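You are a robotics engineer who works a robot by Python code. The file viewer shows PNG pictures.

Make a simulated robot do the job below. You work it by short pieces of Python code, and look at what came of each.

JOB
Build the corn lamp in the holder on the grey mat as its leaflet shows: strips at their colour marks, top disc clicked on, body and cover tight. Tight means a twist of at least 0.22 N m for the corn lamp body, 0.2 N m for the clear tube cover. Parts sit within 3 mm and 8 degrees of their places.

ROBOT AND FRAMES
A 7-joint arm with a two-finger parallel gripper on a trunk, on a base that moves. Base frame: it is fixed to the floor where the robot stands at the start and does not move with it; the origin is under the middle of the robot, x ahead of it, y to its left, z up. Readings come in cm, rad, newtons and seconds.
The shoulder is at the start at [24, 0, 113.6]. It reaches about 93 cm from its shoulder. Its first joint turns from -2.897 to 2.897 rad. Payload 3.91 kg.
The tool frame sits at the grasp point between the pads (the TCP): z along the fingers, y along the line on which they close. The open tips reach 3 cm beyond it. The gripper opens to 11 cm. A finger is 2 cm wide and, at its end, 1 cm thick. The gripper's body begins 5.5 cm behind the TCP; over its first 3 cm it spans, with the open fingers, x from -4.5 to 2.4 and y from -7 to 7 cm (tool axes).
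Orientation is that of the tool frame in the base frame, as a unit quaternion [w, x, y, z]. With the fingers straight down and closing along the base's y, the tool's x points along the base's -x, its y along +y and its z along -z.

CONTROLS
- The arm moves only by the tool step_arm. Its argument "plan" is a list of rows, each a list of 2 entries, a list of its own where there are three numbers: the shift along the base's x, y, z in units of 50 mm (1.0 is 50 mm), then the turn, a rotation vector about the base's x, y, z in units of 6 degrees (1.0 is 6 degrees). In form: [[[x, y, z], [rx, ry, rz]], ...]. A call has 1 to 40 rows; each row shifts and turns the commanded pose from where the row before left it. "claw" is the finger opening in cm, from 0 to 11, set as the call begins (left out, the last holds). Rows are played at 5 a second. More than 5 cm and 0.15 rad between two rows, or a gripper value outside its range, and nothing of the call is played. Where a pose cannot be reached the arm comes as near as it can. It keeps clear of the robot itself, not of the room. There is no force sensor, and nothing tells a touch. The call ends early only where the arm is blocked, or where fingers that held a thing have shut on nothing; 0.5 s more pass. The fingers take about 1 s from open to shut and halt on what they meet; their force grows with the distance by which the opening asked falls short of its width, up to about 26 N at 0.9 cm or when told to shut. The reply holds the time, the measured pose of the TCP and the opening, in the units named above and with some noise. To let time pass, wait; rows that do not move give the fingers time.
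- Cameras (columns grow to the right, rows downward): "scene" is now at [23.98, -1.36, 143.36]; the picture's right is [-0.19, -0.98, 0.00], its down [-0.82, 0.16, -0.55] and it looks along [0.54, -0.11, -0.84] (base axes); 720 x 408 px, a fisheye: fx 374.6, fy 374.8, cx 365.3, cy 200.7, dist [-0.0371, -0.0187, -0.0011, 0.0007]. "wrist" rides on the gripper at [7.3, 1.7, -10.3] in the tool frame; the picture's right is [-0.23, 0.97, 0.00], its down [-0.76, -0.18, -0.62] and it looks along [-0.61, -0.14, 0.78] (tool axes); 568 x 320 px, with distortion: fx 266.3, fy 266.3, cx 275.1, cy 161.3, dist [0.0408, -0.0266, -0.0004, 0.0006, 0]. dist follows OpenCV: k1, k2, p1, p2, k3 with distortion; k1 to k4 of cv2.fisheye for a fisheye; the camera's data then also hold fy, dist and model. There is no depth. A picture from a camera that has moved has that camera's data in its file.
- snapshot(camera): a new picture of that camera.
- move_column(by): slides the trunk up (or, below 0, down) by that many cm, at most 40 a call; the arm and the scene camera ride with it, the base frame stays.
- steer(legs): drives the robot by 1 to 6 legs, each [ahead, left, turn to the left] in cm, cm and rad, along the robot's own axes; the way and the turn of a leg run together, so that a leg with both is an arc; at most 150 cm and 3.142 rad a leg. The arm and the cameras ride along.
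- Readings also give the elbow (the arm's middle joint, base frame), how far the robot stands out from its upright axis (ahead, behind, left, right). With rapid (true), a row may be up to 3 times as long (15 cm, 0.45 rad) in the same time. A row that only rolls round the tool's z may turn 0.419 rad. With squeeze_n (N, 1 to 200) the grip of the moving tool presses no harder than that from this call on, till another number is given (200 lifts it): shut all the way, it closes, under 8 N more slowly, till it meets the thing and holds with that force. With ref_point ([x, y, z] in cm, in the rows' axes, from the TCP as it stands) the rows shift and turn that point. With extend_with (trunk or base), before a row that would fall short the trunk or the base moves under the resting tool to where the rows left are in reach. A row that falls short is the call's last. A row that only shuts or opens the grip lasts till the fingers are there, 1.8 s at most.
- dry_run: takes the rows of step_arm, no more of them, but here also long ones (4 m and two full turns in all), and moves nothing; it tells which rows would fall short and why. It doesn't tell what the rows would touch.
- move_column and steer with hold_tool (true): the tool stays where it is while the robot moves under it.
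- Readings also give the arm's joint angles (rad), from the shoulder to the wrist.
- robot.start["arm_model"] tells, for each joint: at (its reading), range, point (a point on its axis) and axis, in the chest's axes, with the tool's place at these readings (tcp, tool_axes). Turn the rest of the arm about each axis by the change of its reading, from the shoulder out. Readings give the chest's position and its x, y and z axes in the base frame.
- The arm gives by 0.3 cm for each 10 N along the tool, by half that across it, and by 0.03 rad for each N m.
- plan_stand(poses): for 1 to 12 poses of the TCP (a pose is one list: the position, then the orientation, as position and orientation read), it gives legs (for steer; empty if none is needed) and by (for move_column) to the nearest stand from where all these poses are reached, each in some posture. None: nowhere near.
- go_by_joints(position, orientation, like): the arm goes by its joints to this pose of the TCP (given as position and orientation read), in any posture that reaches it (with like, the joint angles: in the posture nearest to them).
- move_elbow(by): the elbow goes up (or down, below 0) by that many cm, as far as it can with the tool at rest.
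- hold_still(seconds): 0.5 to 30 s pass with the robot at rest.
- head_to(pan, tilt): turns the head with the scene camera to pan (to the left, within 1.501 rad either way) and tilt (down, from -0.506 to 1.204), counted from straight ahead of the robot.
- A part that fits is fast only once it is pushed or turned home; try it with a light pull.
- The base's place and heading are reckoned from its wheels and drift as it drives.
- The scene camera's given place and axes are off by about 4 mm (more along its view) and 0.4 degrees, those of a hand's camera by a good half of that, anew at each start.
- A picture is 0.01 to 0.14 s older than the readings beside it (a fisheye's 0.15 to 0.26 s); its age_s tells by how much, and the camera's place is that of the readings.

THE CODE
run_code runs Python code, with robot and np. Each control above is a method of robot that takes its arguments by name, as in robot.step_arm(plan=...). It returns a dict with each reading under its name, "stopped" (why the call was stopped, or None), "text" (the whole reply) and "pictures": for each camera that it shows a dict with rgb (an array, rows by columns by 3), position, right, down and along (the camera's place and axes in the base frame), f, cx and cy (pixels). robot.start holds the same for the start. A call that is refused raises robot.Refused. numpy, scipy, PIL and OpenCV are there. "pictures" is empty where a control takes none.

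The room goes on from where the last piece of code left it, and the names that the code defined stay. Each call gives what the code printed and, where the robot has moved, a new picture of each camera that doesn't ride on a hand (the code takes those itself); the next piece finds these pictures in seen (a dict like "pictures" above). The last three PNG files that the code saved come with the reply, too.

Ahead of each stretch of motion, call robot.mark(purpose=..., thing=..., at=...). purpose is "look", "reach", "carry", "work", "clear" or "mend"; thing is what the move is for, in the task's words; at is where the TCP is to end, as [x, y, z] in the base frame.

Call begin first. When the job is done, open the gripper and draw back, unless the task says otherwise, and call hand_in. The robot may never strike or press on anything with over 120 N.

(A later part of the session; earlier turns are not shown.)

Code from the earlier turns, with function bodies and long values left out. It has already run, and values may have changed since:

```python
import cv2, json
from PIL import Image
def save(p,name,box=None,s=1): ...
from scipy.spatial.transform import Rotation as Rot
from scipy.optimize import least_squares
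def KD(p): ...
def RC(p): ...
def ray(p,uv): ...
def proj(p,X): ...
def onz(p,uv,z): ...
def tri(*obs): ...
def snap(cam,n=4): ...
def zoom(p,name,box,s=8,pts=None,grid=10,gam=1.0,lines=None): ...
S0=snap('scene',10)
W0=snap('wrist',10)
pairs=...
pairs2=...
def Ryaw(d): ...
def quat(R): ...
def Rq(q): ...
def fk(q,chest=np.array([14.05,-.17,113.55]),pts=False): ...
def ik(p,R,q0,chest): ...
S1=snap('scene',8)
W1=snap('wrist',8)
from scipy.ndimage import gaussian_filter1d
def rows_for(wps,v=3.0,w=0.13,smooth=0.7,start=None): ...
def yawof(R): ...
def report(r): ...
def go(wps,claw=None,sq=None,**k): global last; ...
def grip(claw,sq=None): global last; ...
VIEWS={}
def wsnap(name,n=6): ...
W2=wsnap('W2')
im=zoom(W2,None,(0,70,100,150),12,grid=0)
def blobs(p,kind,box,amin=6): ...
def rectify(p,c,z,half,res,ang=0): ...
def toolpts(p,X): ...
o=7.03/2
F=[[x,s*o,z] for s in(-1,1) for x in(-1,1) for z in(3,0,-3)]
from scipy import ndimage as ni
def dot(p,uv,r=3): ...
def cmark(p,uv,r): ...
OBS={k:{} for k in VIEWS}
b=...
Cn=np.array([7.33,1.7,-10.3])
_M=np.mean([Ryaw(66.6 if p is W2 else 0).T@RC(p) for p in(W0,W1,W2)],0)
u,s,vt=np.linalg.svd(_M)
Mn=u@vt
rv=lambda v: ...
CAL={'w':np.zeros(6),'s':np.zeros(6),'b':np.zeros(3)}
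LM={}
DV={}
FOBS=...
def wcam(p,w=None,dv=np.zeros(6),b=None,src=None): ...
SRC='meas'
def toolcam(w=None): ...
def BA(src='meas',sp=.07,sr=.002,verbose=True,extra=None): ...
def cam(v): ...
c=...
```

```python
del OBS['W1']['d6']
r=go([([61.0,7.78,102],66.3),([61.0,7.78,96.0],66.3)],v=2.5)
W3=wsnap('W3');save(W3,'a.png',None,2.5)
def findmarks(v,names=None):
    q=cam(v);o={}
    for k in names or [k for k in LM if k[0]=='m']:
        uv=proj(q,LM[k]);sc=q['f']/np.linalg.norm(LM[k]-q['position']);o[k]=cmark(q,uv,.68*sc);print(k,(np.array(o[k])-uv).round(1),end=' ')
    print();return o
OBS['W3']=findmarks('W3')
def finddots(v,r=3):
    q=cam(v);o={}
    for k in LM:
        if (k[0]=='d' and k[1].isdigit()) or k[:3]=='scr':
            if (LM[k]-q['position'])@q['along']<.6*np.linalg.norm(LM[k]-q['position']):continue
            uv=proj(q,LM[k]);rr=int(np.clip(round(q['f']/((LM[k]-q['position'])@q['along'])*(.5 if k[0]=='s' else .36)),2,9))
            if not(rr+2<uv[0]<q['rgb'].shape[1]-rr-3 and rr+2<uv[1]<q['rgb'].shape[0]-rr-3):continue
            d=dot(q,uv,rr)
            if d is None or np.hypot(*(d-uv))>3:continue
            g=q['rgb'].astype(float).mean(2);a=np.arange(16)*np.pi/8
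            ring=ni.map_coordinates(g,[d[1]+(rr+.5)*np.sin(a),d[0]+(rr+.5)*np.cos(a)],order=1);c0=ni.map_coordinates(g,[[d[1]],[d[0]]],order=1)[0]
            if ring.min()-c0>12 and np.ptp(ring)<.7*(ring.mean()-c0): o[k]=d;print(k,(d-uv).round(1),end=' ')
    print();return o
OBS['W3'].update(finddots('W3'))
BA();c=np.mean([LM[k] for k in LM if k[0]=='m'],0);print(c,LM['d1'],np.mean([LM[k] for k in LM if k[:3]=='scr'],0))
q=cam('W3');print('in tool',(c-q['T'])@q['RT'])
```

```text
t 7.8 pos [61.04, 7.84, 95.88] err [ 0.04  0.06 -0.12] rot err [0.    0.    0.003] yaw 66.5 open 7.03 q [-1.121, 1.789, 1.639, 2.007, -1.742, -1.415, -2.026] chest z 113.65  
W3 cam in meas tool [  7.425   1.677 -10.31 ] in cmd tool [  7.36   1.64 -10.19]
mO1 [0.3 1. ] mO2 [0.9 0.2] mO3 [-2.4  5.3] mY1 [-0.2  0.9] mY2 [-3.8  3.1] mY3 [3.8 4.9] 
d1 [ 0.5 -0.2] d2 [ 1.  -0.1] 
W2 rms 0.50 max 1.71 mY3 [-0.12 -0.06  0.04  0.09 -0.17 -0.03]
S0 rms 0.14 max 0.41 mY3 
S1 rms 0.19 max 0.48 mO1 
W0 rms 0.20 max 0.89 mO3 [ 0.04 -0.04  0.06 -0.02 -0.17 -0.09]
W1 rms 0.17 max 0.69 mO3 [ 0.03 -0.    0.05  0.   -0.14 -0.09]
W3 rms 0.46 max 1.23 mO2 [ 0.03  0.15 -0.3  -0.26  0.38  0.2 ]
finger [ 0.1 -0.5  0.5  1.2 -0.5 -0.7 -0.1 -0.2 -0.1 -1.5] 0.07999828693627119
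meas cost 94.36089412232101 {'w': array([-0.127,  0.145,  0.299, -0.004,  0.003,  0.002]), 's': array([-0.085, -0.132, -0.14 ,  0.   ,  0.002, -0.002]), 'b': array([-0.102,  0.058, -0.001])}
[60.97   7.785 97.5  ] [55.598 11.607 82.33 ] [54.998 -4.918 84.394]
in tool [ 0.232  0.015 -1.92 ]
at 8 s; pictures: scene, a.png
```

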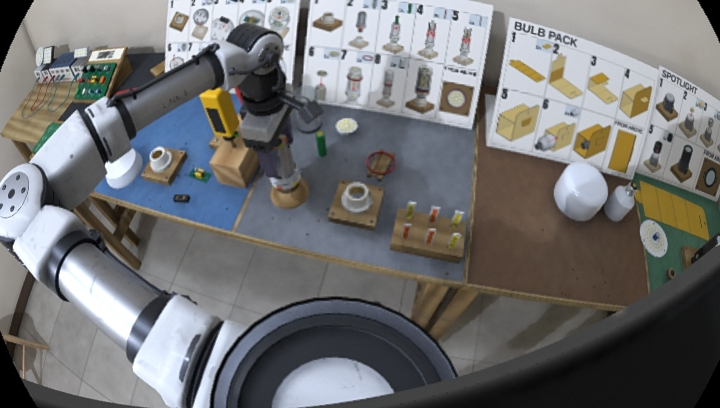

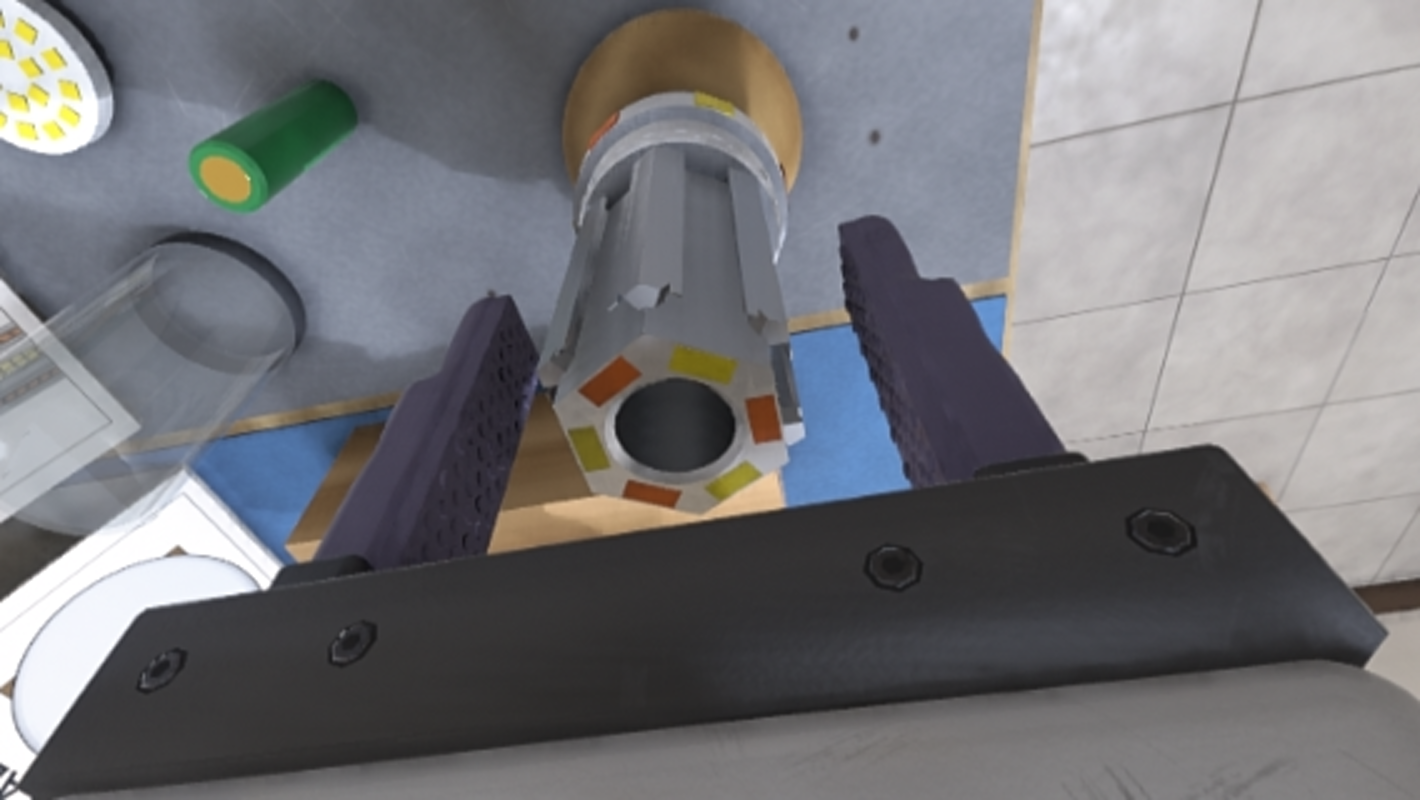

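```python
zoom(W3,'a.png',(208,95,330,212),10,gam=.7)
zoom(W3,'b.png',(215,25,325,135),11,gam=.8)
```

```text
at 8 s; pictures: a.png, b.png
```

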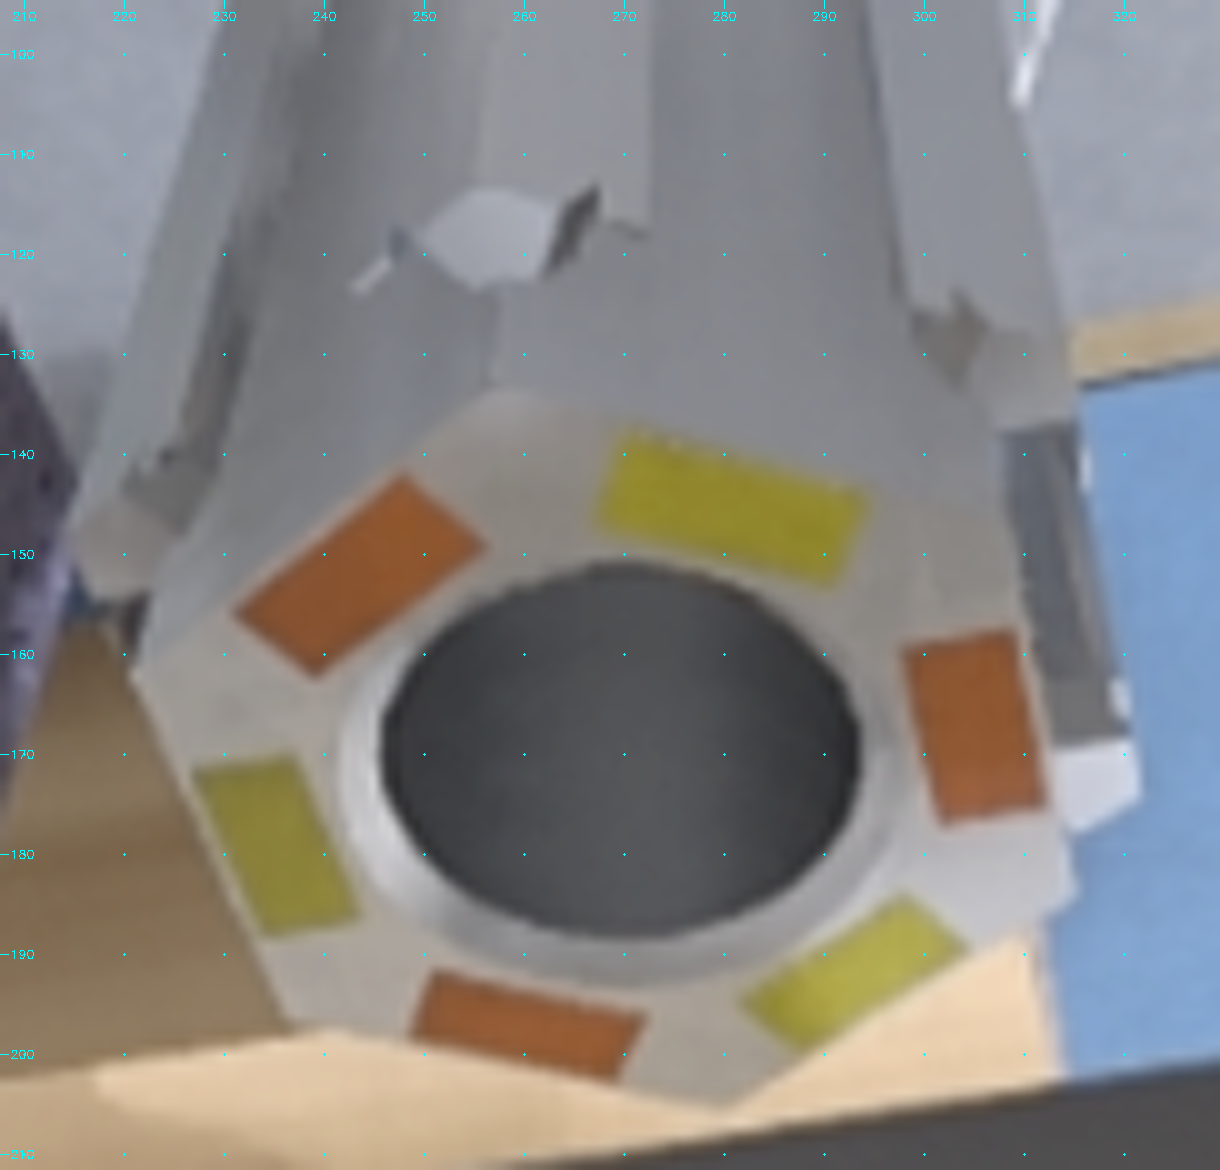

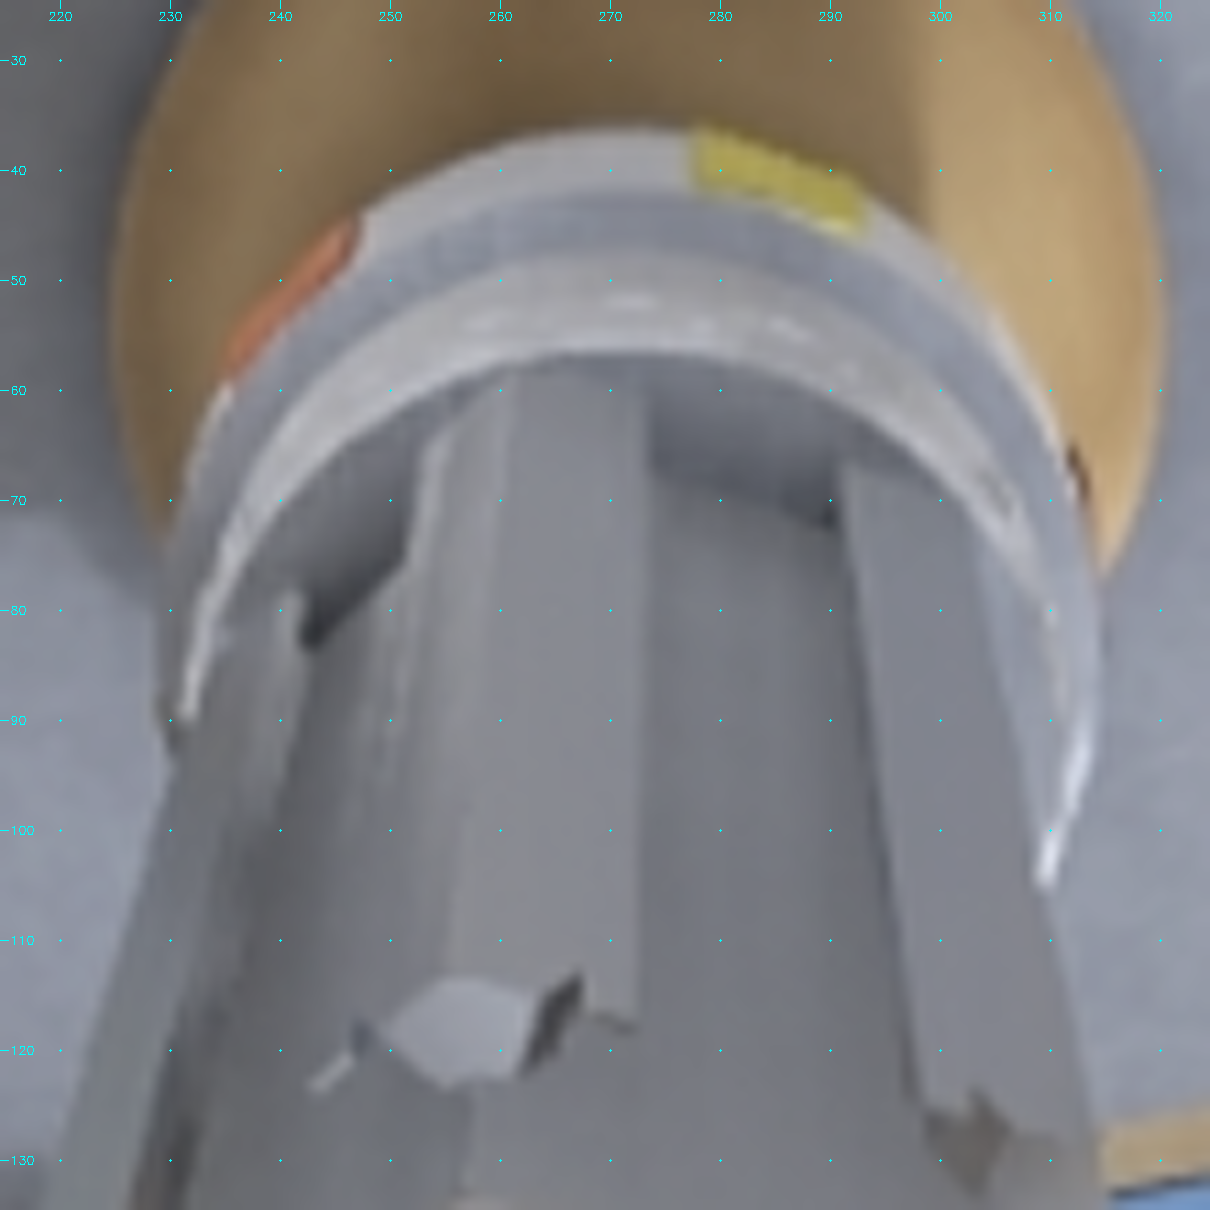

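```python
def diag(c):
    h=np.c_[np.array(c,float),np.ones(4)];x=np.cross(np.cross(h[0],h[2]),np.cross(h[1],h[3]));return tuple(x[:2]/x[2])
cor=dict(mY1=[(270,137),(294.5,143.8),(290.8,153.7),(267,146.9)],mO2=[(248,141.7),(256.3,149.3),(239,162.6),(230.9,155.9)],mO1=[(297.8,159.5),(309.1,157.4),(312.2,175.2),(301.8,177.3)],mY2=[(226.7,171.6),(237,169.8),(243.7,186.3),(234.3,188.4)],mO3=[(251,191.5),(272.4,196),(269.3,202.9),(248.6,198.6)],mY3=[(298,184),(304.6,189.2),(288.6,199.8),(281.3,194.7)])
OBS['W3'].update({k:diag(v) for k,v in cor.items()});OBS['W3']['green']=cmark(W3,(90,71.5),13)
BA();c=np.mean([LM[k] for k in LM if k[0]=='m'],0);print(c,LM['d1'],np.mean([LM[k] for k in LM if k[:3]=='scr'],0),LM['green'])
q=cam('W3');print('in tool',(c-q['T'])@q['RT'])
def loc(X,a,c):
    d=np.array(X)-c;a=np.radians(a);return np.array([d[0]*np.cos(a)+d[1]*np.sin(a),-d[0]*np.sin(a)+d[1]*np.cos(a),d[2]])
for uv in cor['mY1']+[(256.7,133.3),(308.3,147.5),(245.5,169),(293.8,170),(270,150.8),(270,188.5),(270,193)]:print(uv,loc(onz(q,uv,c[2]),216.3,c))
q2=cam('W2')
for a,b in [((257,113.4),(258.5,47.2)),((255.5,123.7),(257.5,55)),((321.8,174.3),(299.6,93.5)),((320.6,168.4),(298.6,88.6)),((243,123.8),(250.2,54.6)),((298.8,125.8),(283.7,55.8))]:
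    X,e=tri((q,a),(q2,b));print(a,loc(X,216.3,c),loc(X,156.3,c),loc(X,276.3,c),e)
def onplane(q,uv,p0,n):
    d=ray(q,uv);return q['position']+d*((p0-q['position'])@n/(d@n))
n=np.array([np.cos(np.radians(216.3)),np.sin(np.radians(216.3)),0])
for rr in (2.1,2.2):
  for uv in [(257,113.4),(264,115.5),(267.3,113),(272.4,117.6),(298.8,125.8),(303.4,123.4),(291,66.7),(273,60)]:print(rr,uv,loc(onplane(q,uv,c+rr*n,n),216.3,c))
for uv in [(262,122.2),(290,72.5),(274,67.5),(303.5,133.5)]:print(uv,loc(onplane(q,uv,c+1.75*n,n),216.3,c))
```

```text
W2 rms 0.09 max 0.19 mO3 [-0.05 -0.   -0.01  0.01  0.02  0.02]
S0 rms 0.11 max 0.30 d6 
S1 rms 0.16 max 0.30 mO1 
W0 rms 0.13 max 0.33 mO3 [ 0.03 -0.02  0.03 -0.   -0.04 -0.03]
W1 rms 0.10 max 0.23 mO3 [ 0.02  0.02  0.01  0.02 -0.01  0.  ]
W3 rms 0.07 max 0.13 mO3 [ 0.    0.   -0.03  0.05 -0.08  0.02]
finger [ 0.3 -0.4  0.5  1.1 -0.6 -0.4 -0.3 -0.2 -0.1 -0.7] 0.11044531325506522
meas cost 26.939076937663927 {'w': array([-0.037,  0.188,  0.213, -0.006,  0.002, -0.001]), 's': array([-0.129, -0.16 ,  0.002,  0.   ,  0.002, -0.006]), 'b': array([-0.075,  0.047, -0.001])}
[61.021  7.799 97.459] [55.596 11.597 82.278] [55.043 -4.986 84.369] [69.918 -0.054 88.554]
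in tool [ 0.046  0.003 -1.612]
(270, 137) [1.78  0.518 0.   ]
(294.5, 143.8) [ 1.757 -0.479  0.   ]
(290.8, 153.7) [ 1.26  -0.502  0.   ]
(267, 146.9) [1.301 0.499 0.   ]
(256.7, 133.3) [1.791 1.044 0.   ]
(308.3, 147.5) [ 1.75  -1.056  0.   ]
(245.5, 169) [-0.057  1.041  0.   ]
(293.8, 170) [ 0.487 -0.907  0.   ]
(270, 150.8) [1.153 0.332 0.   ]
(270, 188.5) [-0.849 -0.262  0.   ]
(270, 193) [-1.122 -0.343  0.   ]
(257, 113.4) [ 2.205  1.179 -0.737] [ 0.081  2.499 -0.737] [ 2.123 -1.32  -0.737] [array([0., 0.]), array([-0., -0.])]
(255.5, 123.7) [ 1.675  1.109 -0.85 ] [-0.123  2.005 -0.85 ] [ 1.798 -0.896 -0.85 ] [array([-0., -0.]), array([0., 0.])]
(321.8, 174.3) [-0.062 -2.555 -0.868] [ 2.181 -1.331 -0.868] [-2.244 -1.223 -0.868] [array([ 0.2, -0. ]), array([-0.1,  0. ])]
(320.6, 168.4) [ 0.283 -2.342 -0.833] [ 2.17  -0.925 -0.833] [-1.886 -1.416 -0.833] [array([ 0.2, -0.1]), array([-0.1,  0. ])]
(243, 123.8) [ 1.587  1.589 -0.744] [-0.583  2.169 -0.744] [ 2.169 -0.58  -0.744] [array([0.1, 0. ]), array([-0.1, -0. ])]
(298.8, 125.8) [ 2.188 -0.557 -0.695] [ 1.577  1.616 -0.695] [ 0.612 -2.174 -0.695] [array([ 0.2, -0. ]), array([-0.1,  0. ])]
2.1 (257, 113.4) [ 2.1    1.163 -0.929]
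2.1 (264, 115.5) [ 2.1    0.875 -0.914]
2.1 (267.3, 113) [ 2.1    0.744 -1.188]
2.1 (272.4, 117.6) [ 2.1    0.526 -0.929]
2.1 (298.8, 125.8) [ 2.1   -0.592 -0.847]
2.1 (303.4, 123.4) [ 2.1   -0.818 -1.146]
2.1 (291, 66.7) [ 2.1   -0.595 -7.601]
2.1 (273, 60) [ 2.1    0.535 -7.78 ]
2.2 (257, 113.4) [ 2.2    1.179 -0.745]
2.2 (264, 115.5) [ 2.2    0.897 -0.731]
2.2 (267.3, 113) [ 2.2    0.769 -0.999]
2.2 (272.4, 117.6) [ 2.2    0.555 -0.746]
2.2 (298.8, 125.8) [ 2.2   -0.541 -0.665]
2.2 (303.4, 123.4) [ 2.2   -0.763 -0.958]
2.2 (291, 66.7) [ 2.2   -0.544 -7.287]
2.2 (273, 60) [ 2.2    0.564 -7.463]
(262, 122.2) [ 1.75   0.862 -0.97 ]
(290, 72.5) [ 1.75  -0.655 -7.606]
(274, 67.5) [ 1.75   0.365 -7.612]
(303.5, 133.5) [ 1.75  -0.94  -0.951]
at 8 s; pictures: none, as the robot has not moved
```

```python
cB0=c.copy()
r=grip(0,200)
W4=wsnap('W4');save(W4,'a.png',None,2.5)
if 3.9<r['opening']<4.7:
    robot.mark(purpose='carry',thing='corn lamp body',at=[55.04,-4.98,98.5])
    wp=[([61.0,7.78,101],66.3,1.5),([61.0,7.78,104],66.3),([55.04,-4.98,104.5],88)]
    print(robot.dry_run(plan=rows_for(wp)[0])['text'])
    r=go(wp)
    W5=wsnap('W5');save(W5,'b.png',None,2.5)
    S5=snap('scene',6);zoom(S5,'c.png',(300,110,410,240),8)
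```

```text
t 9.2 pos [61.03, 7.84, 95.9] err [ 0.03  0.06 -0.1 ] rot err [0.    0.    0.003] yaw 66.5 open 4.3 q [-1.121, 1.789, 1.639, 2.007, -1.742, -1.415, -2.026] chest z 113.65  
W4 cam in meas tool [  7.421   1.668 -10.3  ] in cmd tool [  7.36   1.64 -10.2 ]
every row is in reach
t 11.9 pos [55.24, -4.94, 104.48] err [ 0.2   0.04 -0.02] rot err [-0.003  0.003 -0.005] yaw 87.7 open 4.3 q [-0.939, 1.941, 1.442, 2.138, -1.953, -1.477, -2.737] chest z 113.62  
W5 cam in meas tool [  7.477   1.835 -10.413] in cmd tool [  7.392   1.643 -10.42 ]
at 12 s; pictures: scene, a.png, b.png, c.png
```

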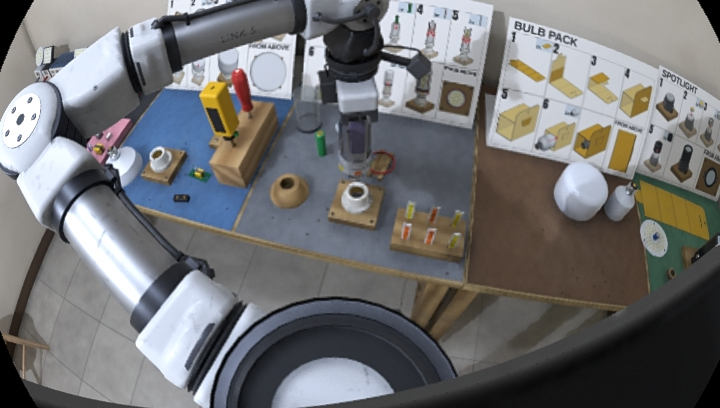

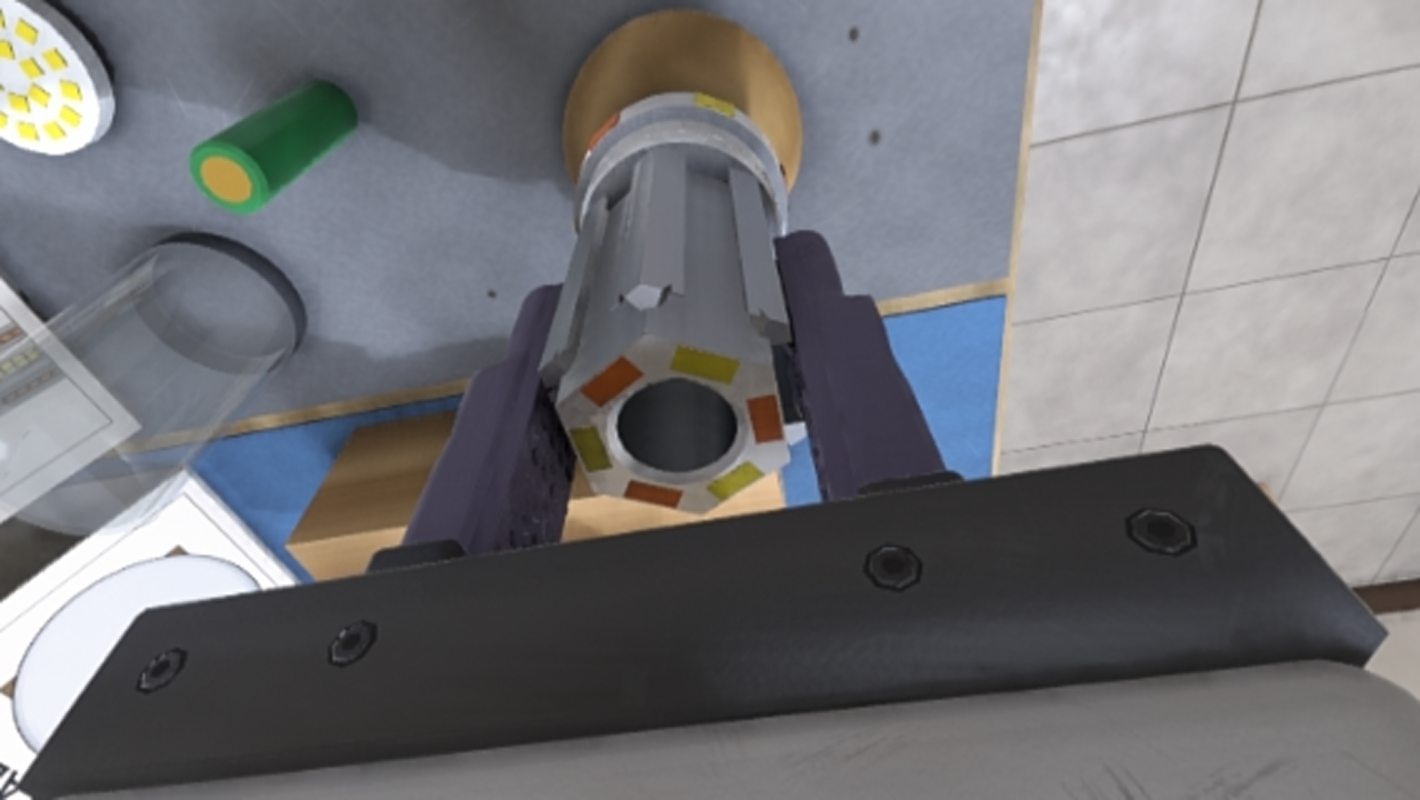

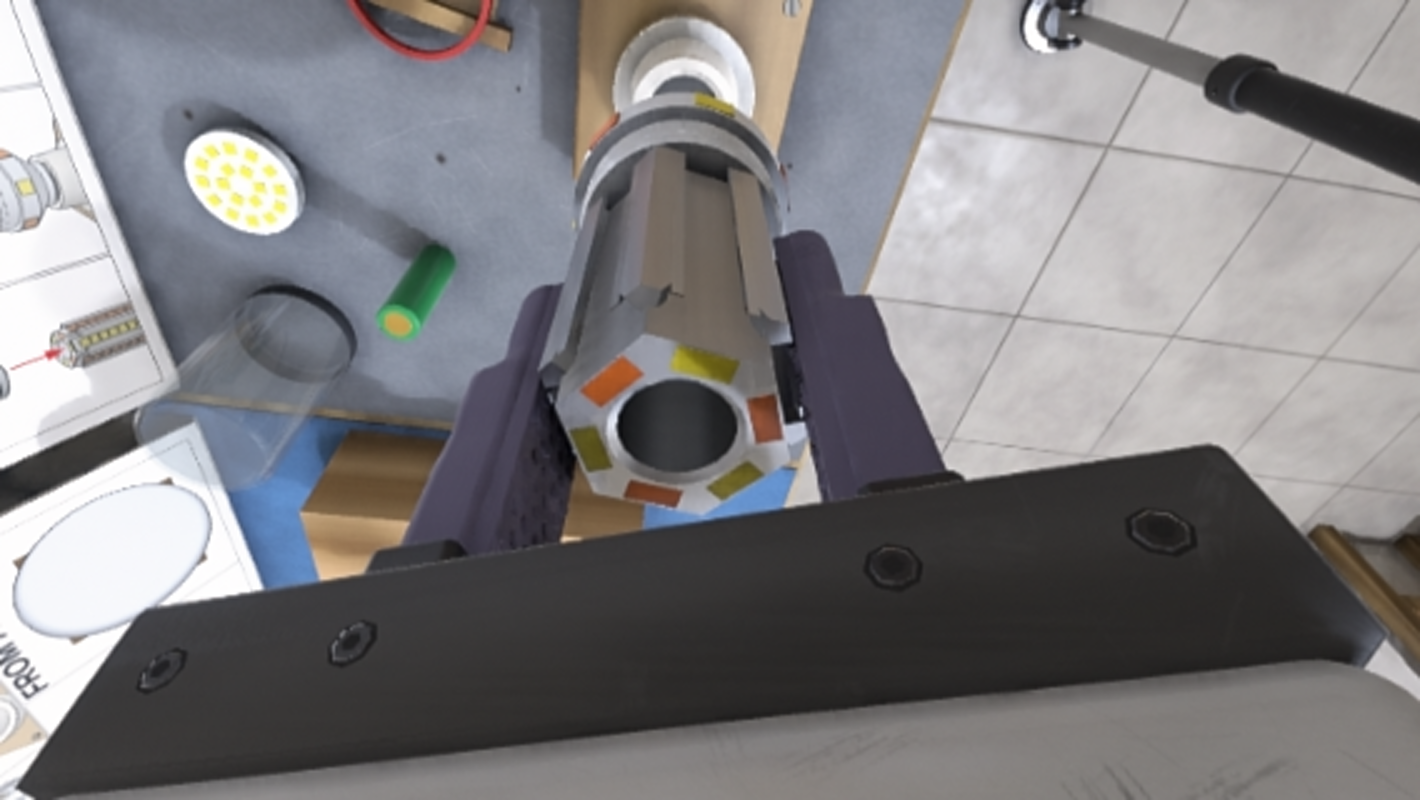

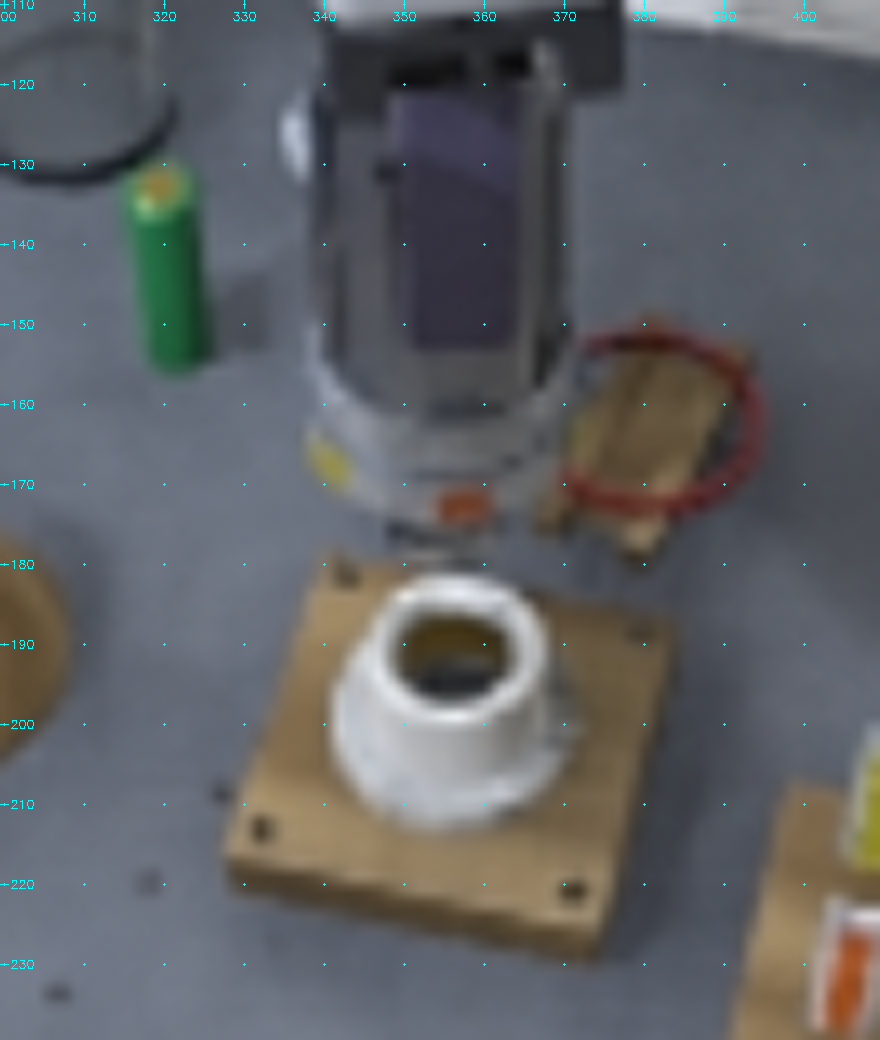

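```python
def edgefit(q,c,z,r,span=.15,sign=0,angs=np.arange(0,360,6),chan=None,thr=6):
    g=q['rgb'].astype(float);g=g.mean(2) if chan is None else g@np.array(chan,float)
    out=[]
    for a in np.radians(angs):
        rr=r+np.linspace(-span,span,41);X=np.c_[c[0]+rr*np.cos(a),c[1]+rr*np.sin(a),np.full(41,z)];uv=proj(q,X)
        if uv.min()<1:continue
        s=ni.map_coordinates(g,uv.T[::-1],order=3,mode='nearest');d=np.gradient(gaussian_filter1d(s,2))/np.linalg.norm(uv[1]-uv[0]);d=abs(d) if sign==0 else d*sign
        i=d.argmax()
        if 2<i<38 and d[i]>thr:out.append(uv[i])
    return np.array(out)
def circ(X):
    s=least_squares(lambda x:np.hypot(X[:,0]-x[0],X[:,1]-x[1])-x[2],[*X[:,:2].mean(0),2],loss='soft_l1',f_scale=.02);return s.x,s.fun.std(),len(X)
def circle3(c,z,r):
    a=np.radians(np.arange(0,361,5));return np.c_[c[0]+r*np.cos(a),c[1]+r*np.sin(a),np.full(len(a),z)]
def multicirc(obs,x0):
    f=lambda x:np.concatenate([(lambda X:(np.hypot(X[:,0]-x[0],X[:,1]-x[1])-x[3])*q['f']/np.linalg.norm(X-q['position'],axis=1))(onz(q,uv,x[2])) for q,uv in obs])
    s=least_squares(f,x0,loss='soft_l1',f_scale=.3);return s.x,s.fun.std()
OBS['W5']=finddots('W5');OBS['W5']['green']=cmark(W5,(159.3,129.2),7)
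BA();print(LM['green'],LM['disc']);cs=np.mean([LM[k] for k in LM if k[:3]=='scr'],0);print(cs)
obs=[]
for v,an in(('W0',np.arange(-110,60,6)),('S0',np.arange(-80,70,6)),('S1',np.arange(-80,70,6))):
    q=cam(v);e=edgefit(q,cs,87.6,1.45,.3,1);obs.append((q,e));print(v,circ(onz(q,e,87.6)))
print(multicirc(obs,[55,-5,87.6,1.4]))
q=cam('W5');print(q['T'])
zoom(q,'a.png',(225,0,330,70),12,lines=[proj(q,circle3(cs,87.6,1.45)),proj(q,circle3(cs,87.6,2.05)),proj(q,circle3(cs,84.9,2.85))])
zoom(q,'b.png',(225,0,330,70),12)
im=zoom(q,None,(0,45,90,175),9,grid=0);Image.fromarray(np.rot90(im,-1)).save('c.png')
```

```text
d5 [-0.6 -0.1] 
W2 rms 0.09 max 0.18 mO3 [-0.04 -0.   -0.01 -0.01  0.02  0.02]
S0 rms 0.11 max 0.30 d6 
S1 rms 0.16 max 0.31 mO1 
W0 rms 0.13 max 0.33 mO3 [ 0.03 -0.02  0.03 -0.01 -0.05 -0.03]
W1 rms 0.10 max 0.24 d5 [ 0.02  0.02  0.02  0.01 -0.02 -0.01]
W3 rms 0.07 max 0.13 mO3 [ 0.01 -0.   -0.02  0.03 -0.09  0.04]
W5 rms 0.05 max 0.08 green [-0.01  0.   -0.02  0.02  0.04 -0.  ]
finger [ 0.3 -0.4  0.5  1.1 -0.6 -0.4 -0.3 -0.2 -0.1 -0.7] 0.1061832720813166
meas cost 27.33607134775744 {'w': array([-0.042,  0.185,  0.227, -0.006,  0.003, -0.001]), 's': array([-0.13 , -0.16 , -0.009,  0.001,  0.002, -0.006]), 'b': array([-0.073,  0.049, -0.001])}
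[69.905 -0.042 88.6  ] [75.965 -6.304 83.68 ]
[55.063 -4.99  84.374]
W0 (array([54.982, -4.833,  1.363]), np.float64(0.02947999942139451), 60)
S0 (array([54.943, -4.854,  1.4  ]), np.float64(0.08552116100736536), 60)
S1 (array([54.877, -4.933,  1.399]), np.float64(0.0898681940187298), 60)
(array([55.005, -4.904, 87.463,  1.39 ]), np.float64(0.47722153127236017))
[ 55.226  -4.936 104.462]
at 12 s; pictures: a.png, b.png, c.png
```

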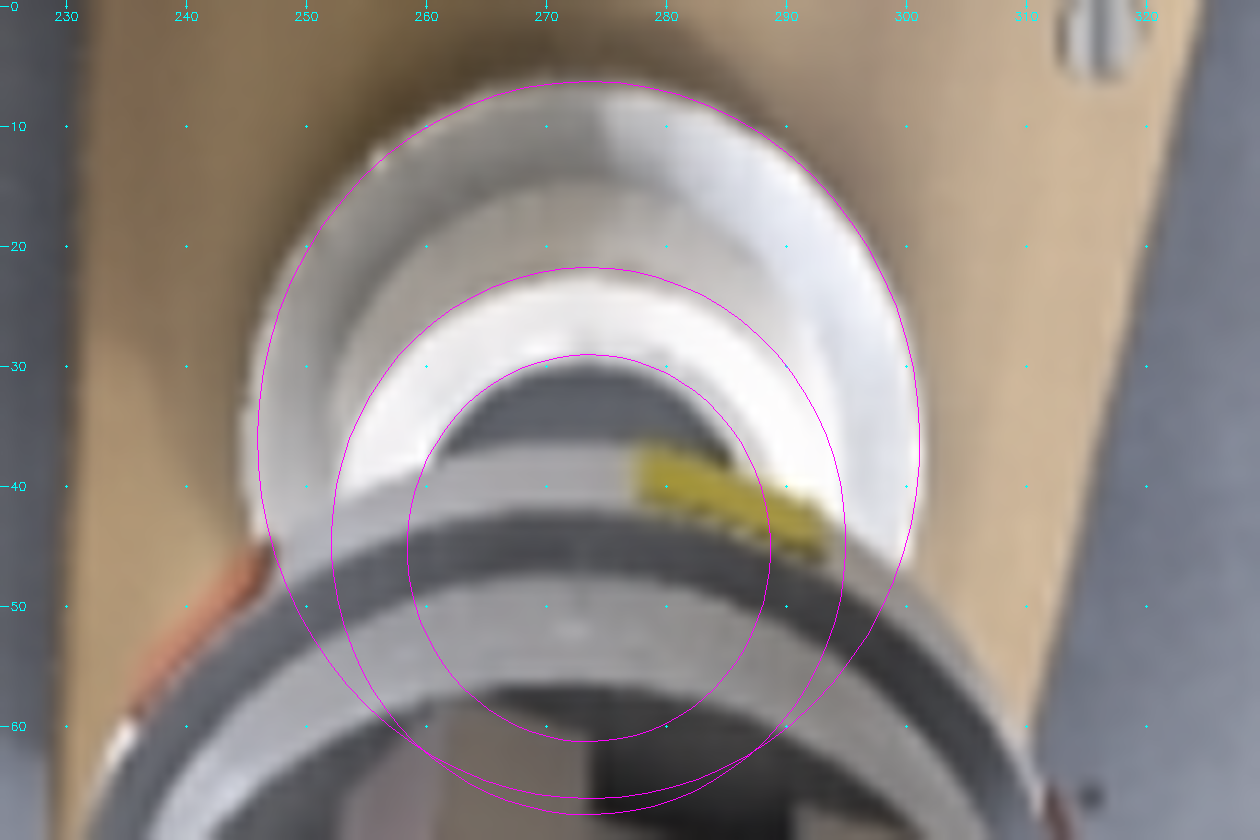

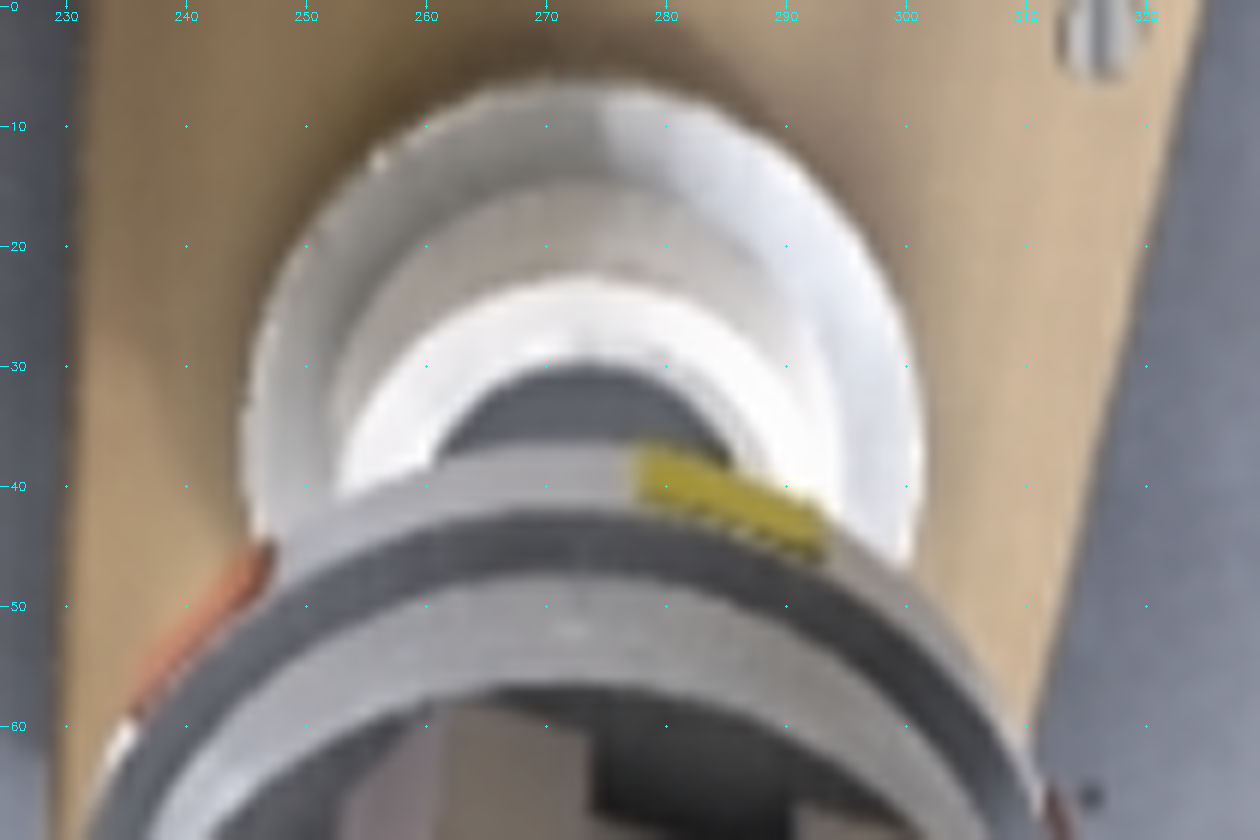

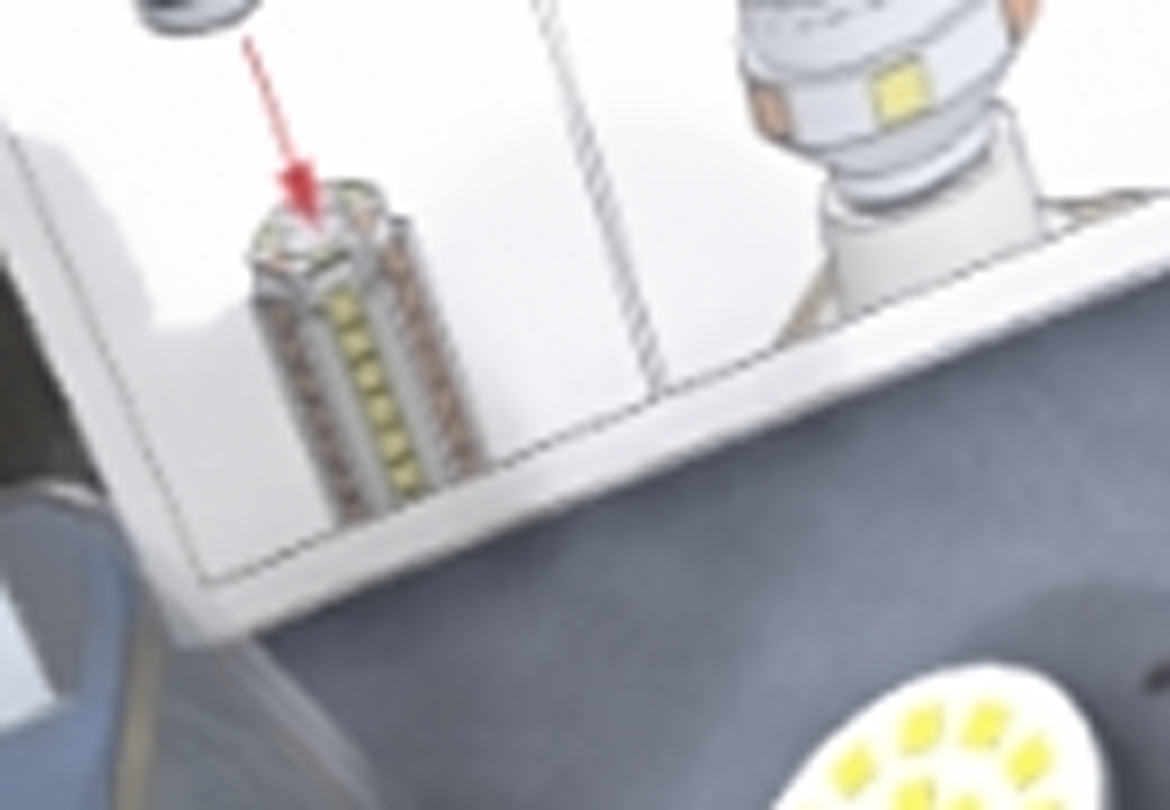

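```python
def oncyl(q,uv,c,r,far=False):
    d=ray(q,uv);o=q['position'][:2]-np.array(c[:2]);a=d[:2]@d[:2];b=o@d[:2];cc=o@o-r*r
    t=(-b+(1 if far else -1)*np.sqrt(b*b-a*cc))/a;return q['position']+t*d
print('socket floor',oncyl(cam('S0'),(348.5,226.8),cs,1.4,True),oncyl(cam('W0'),(141.5,103.3),cs,1.4,True))
r=go([([55.0,-4.98,101.4],88)],v=1.5)
W6=wsnap('W6');OBS['W6']=finddots('W6');q=cam('W6');OBS['W6']['green']=cmark(W6,proj(q,LM['green']),7);print(OBS['W6']['green']-proj(q,LM['green']))
S6=snap('scene',6);VIEWS['S6']=S6;qs=cam('S6');zoom(S6,'c.png',(320,140,400,230),10,lines=[proj(qs,circle3(cs,87.55,1.4))])
zoom(q,'a.png',(225,0,330,70),12,lines=[proj(q,circle3(cs,87.55,2.0)),proj(q,circle3(cs,84.9,2.9))])
```

```text
socket floor [56.461 -5.061 85.206] [55.907 -6.107 85.434]
t 13.2 pos [55.02, -5.0, 101.49] err [ 0.02 -0.02  0.09] rot err [-0.003  0.003 -0.008] yaw 87.6 open 4.3 q [-0.93, 1.904, 1.504, 2.168, -1.887, -1.436, -2.758] chest z 113.62  
W6 cam in meas tool [  7.447   1.705 -10.224] in cmd tool [  7.424   1.712 -10.34 ]
d5 [-0.6 -0.3] d6 [-0.1 -0.1] scrNR [-1.  -1.7] 
[-0.766  0.058]
at 13 s; pictures: scene, c.png, a.png
```

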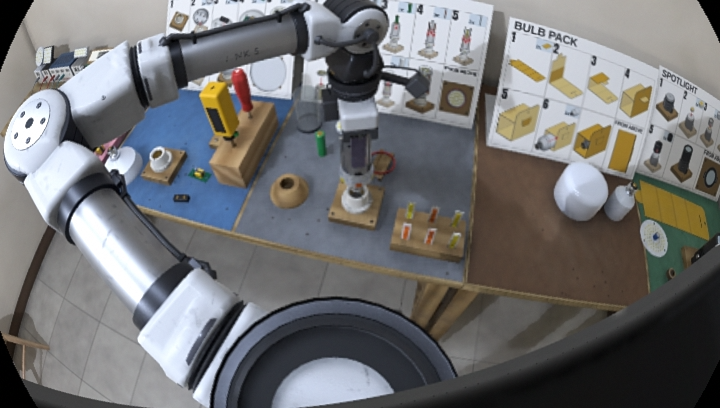

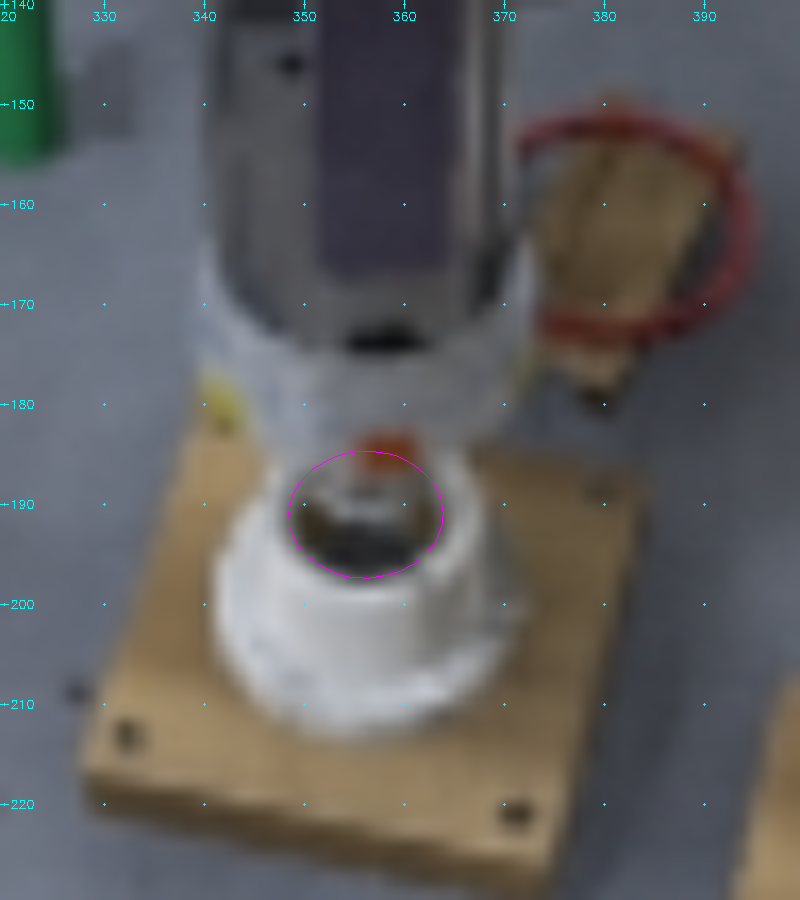

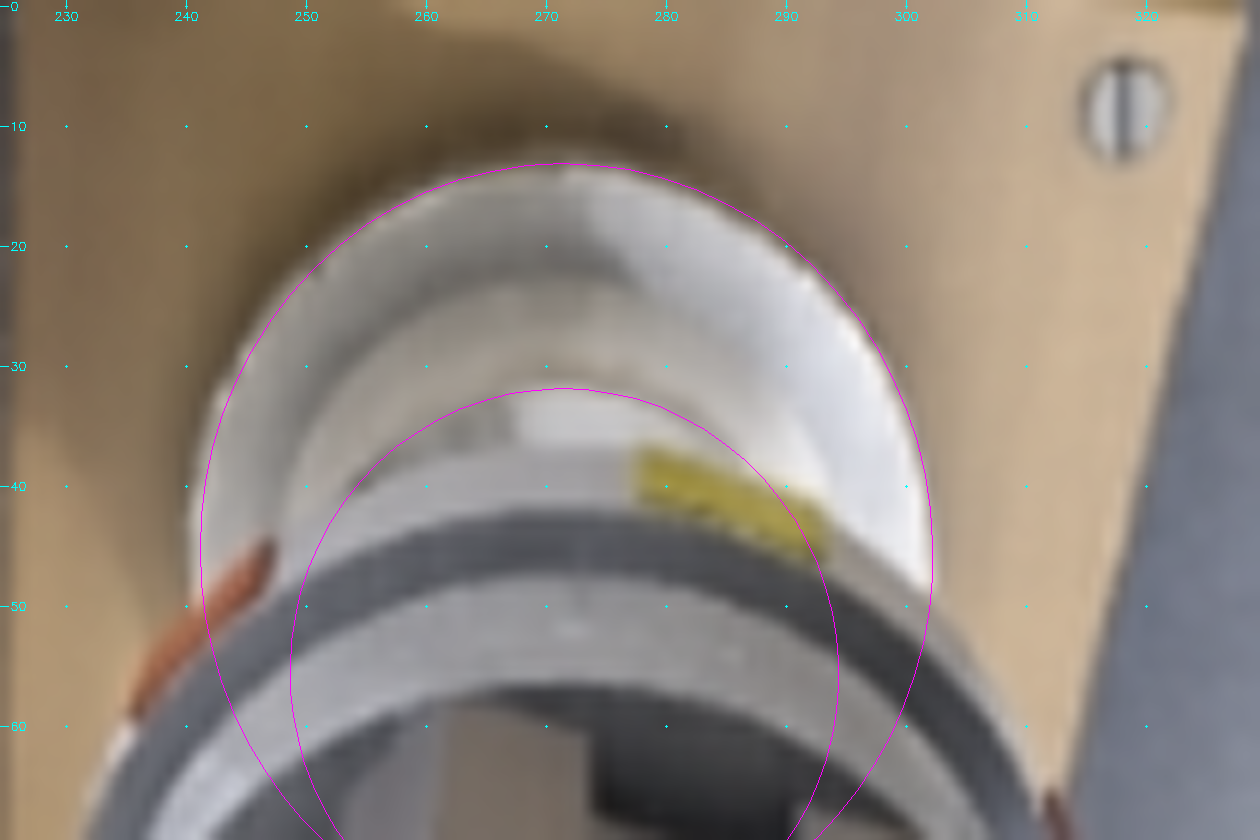

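```python
OBS['W6']['scrNR']=(318.2,8.6)
r=go([([55.05,-4.96,98.7],88)],v=.8)
W7=wsnap('W7');q=cam('W7');OBS['W7']=finddots('W7')
S6=snap('scene',6);VIEWS['S6']=S6;qs=cam('S6');zoom(S6,'c.png',(320,140,400,230),10)
zoom(q,'a.png',(200,0,360,215),5,lines=[proj(q,circle3(cs,84.9,2.9))])
```

```text
t 14.5 pos [55.1, -5.02, 98.75] err [ 0.05 -0.06  0.05] rot err [-0.003  0.    -0.008] yaw 87.6 open 4.3 q [-0.918, 1.883, 1.569, 2.18, -1.831, -1.393, -2.77] chest z 113.69  
W7 cam in meas tool [  7.487   1.675 -10.479] in cmd tool [  7.503   1.679 -10.55 ]
d5 [-0.  -1.4] d6 [-0.2 -1.1]
at 15 s; pictures: scene, c.png, a.png
```

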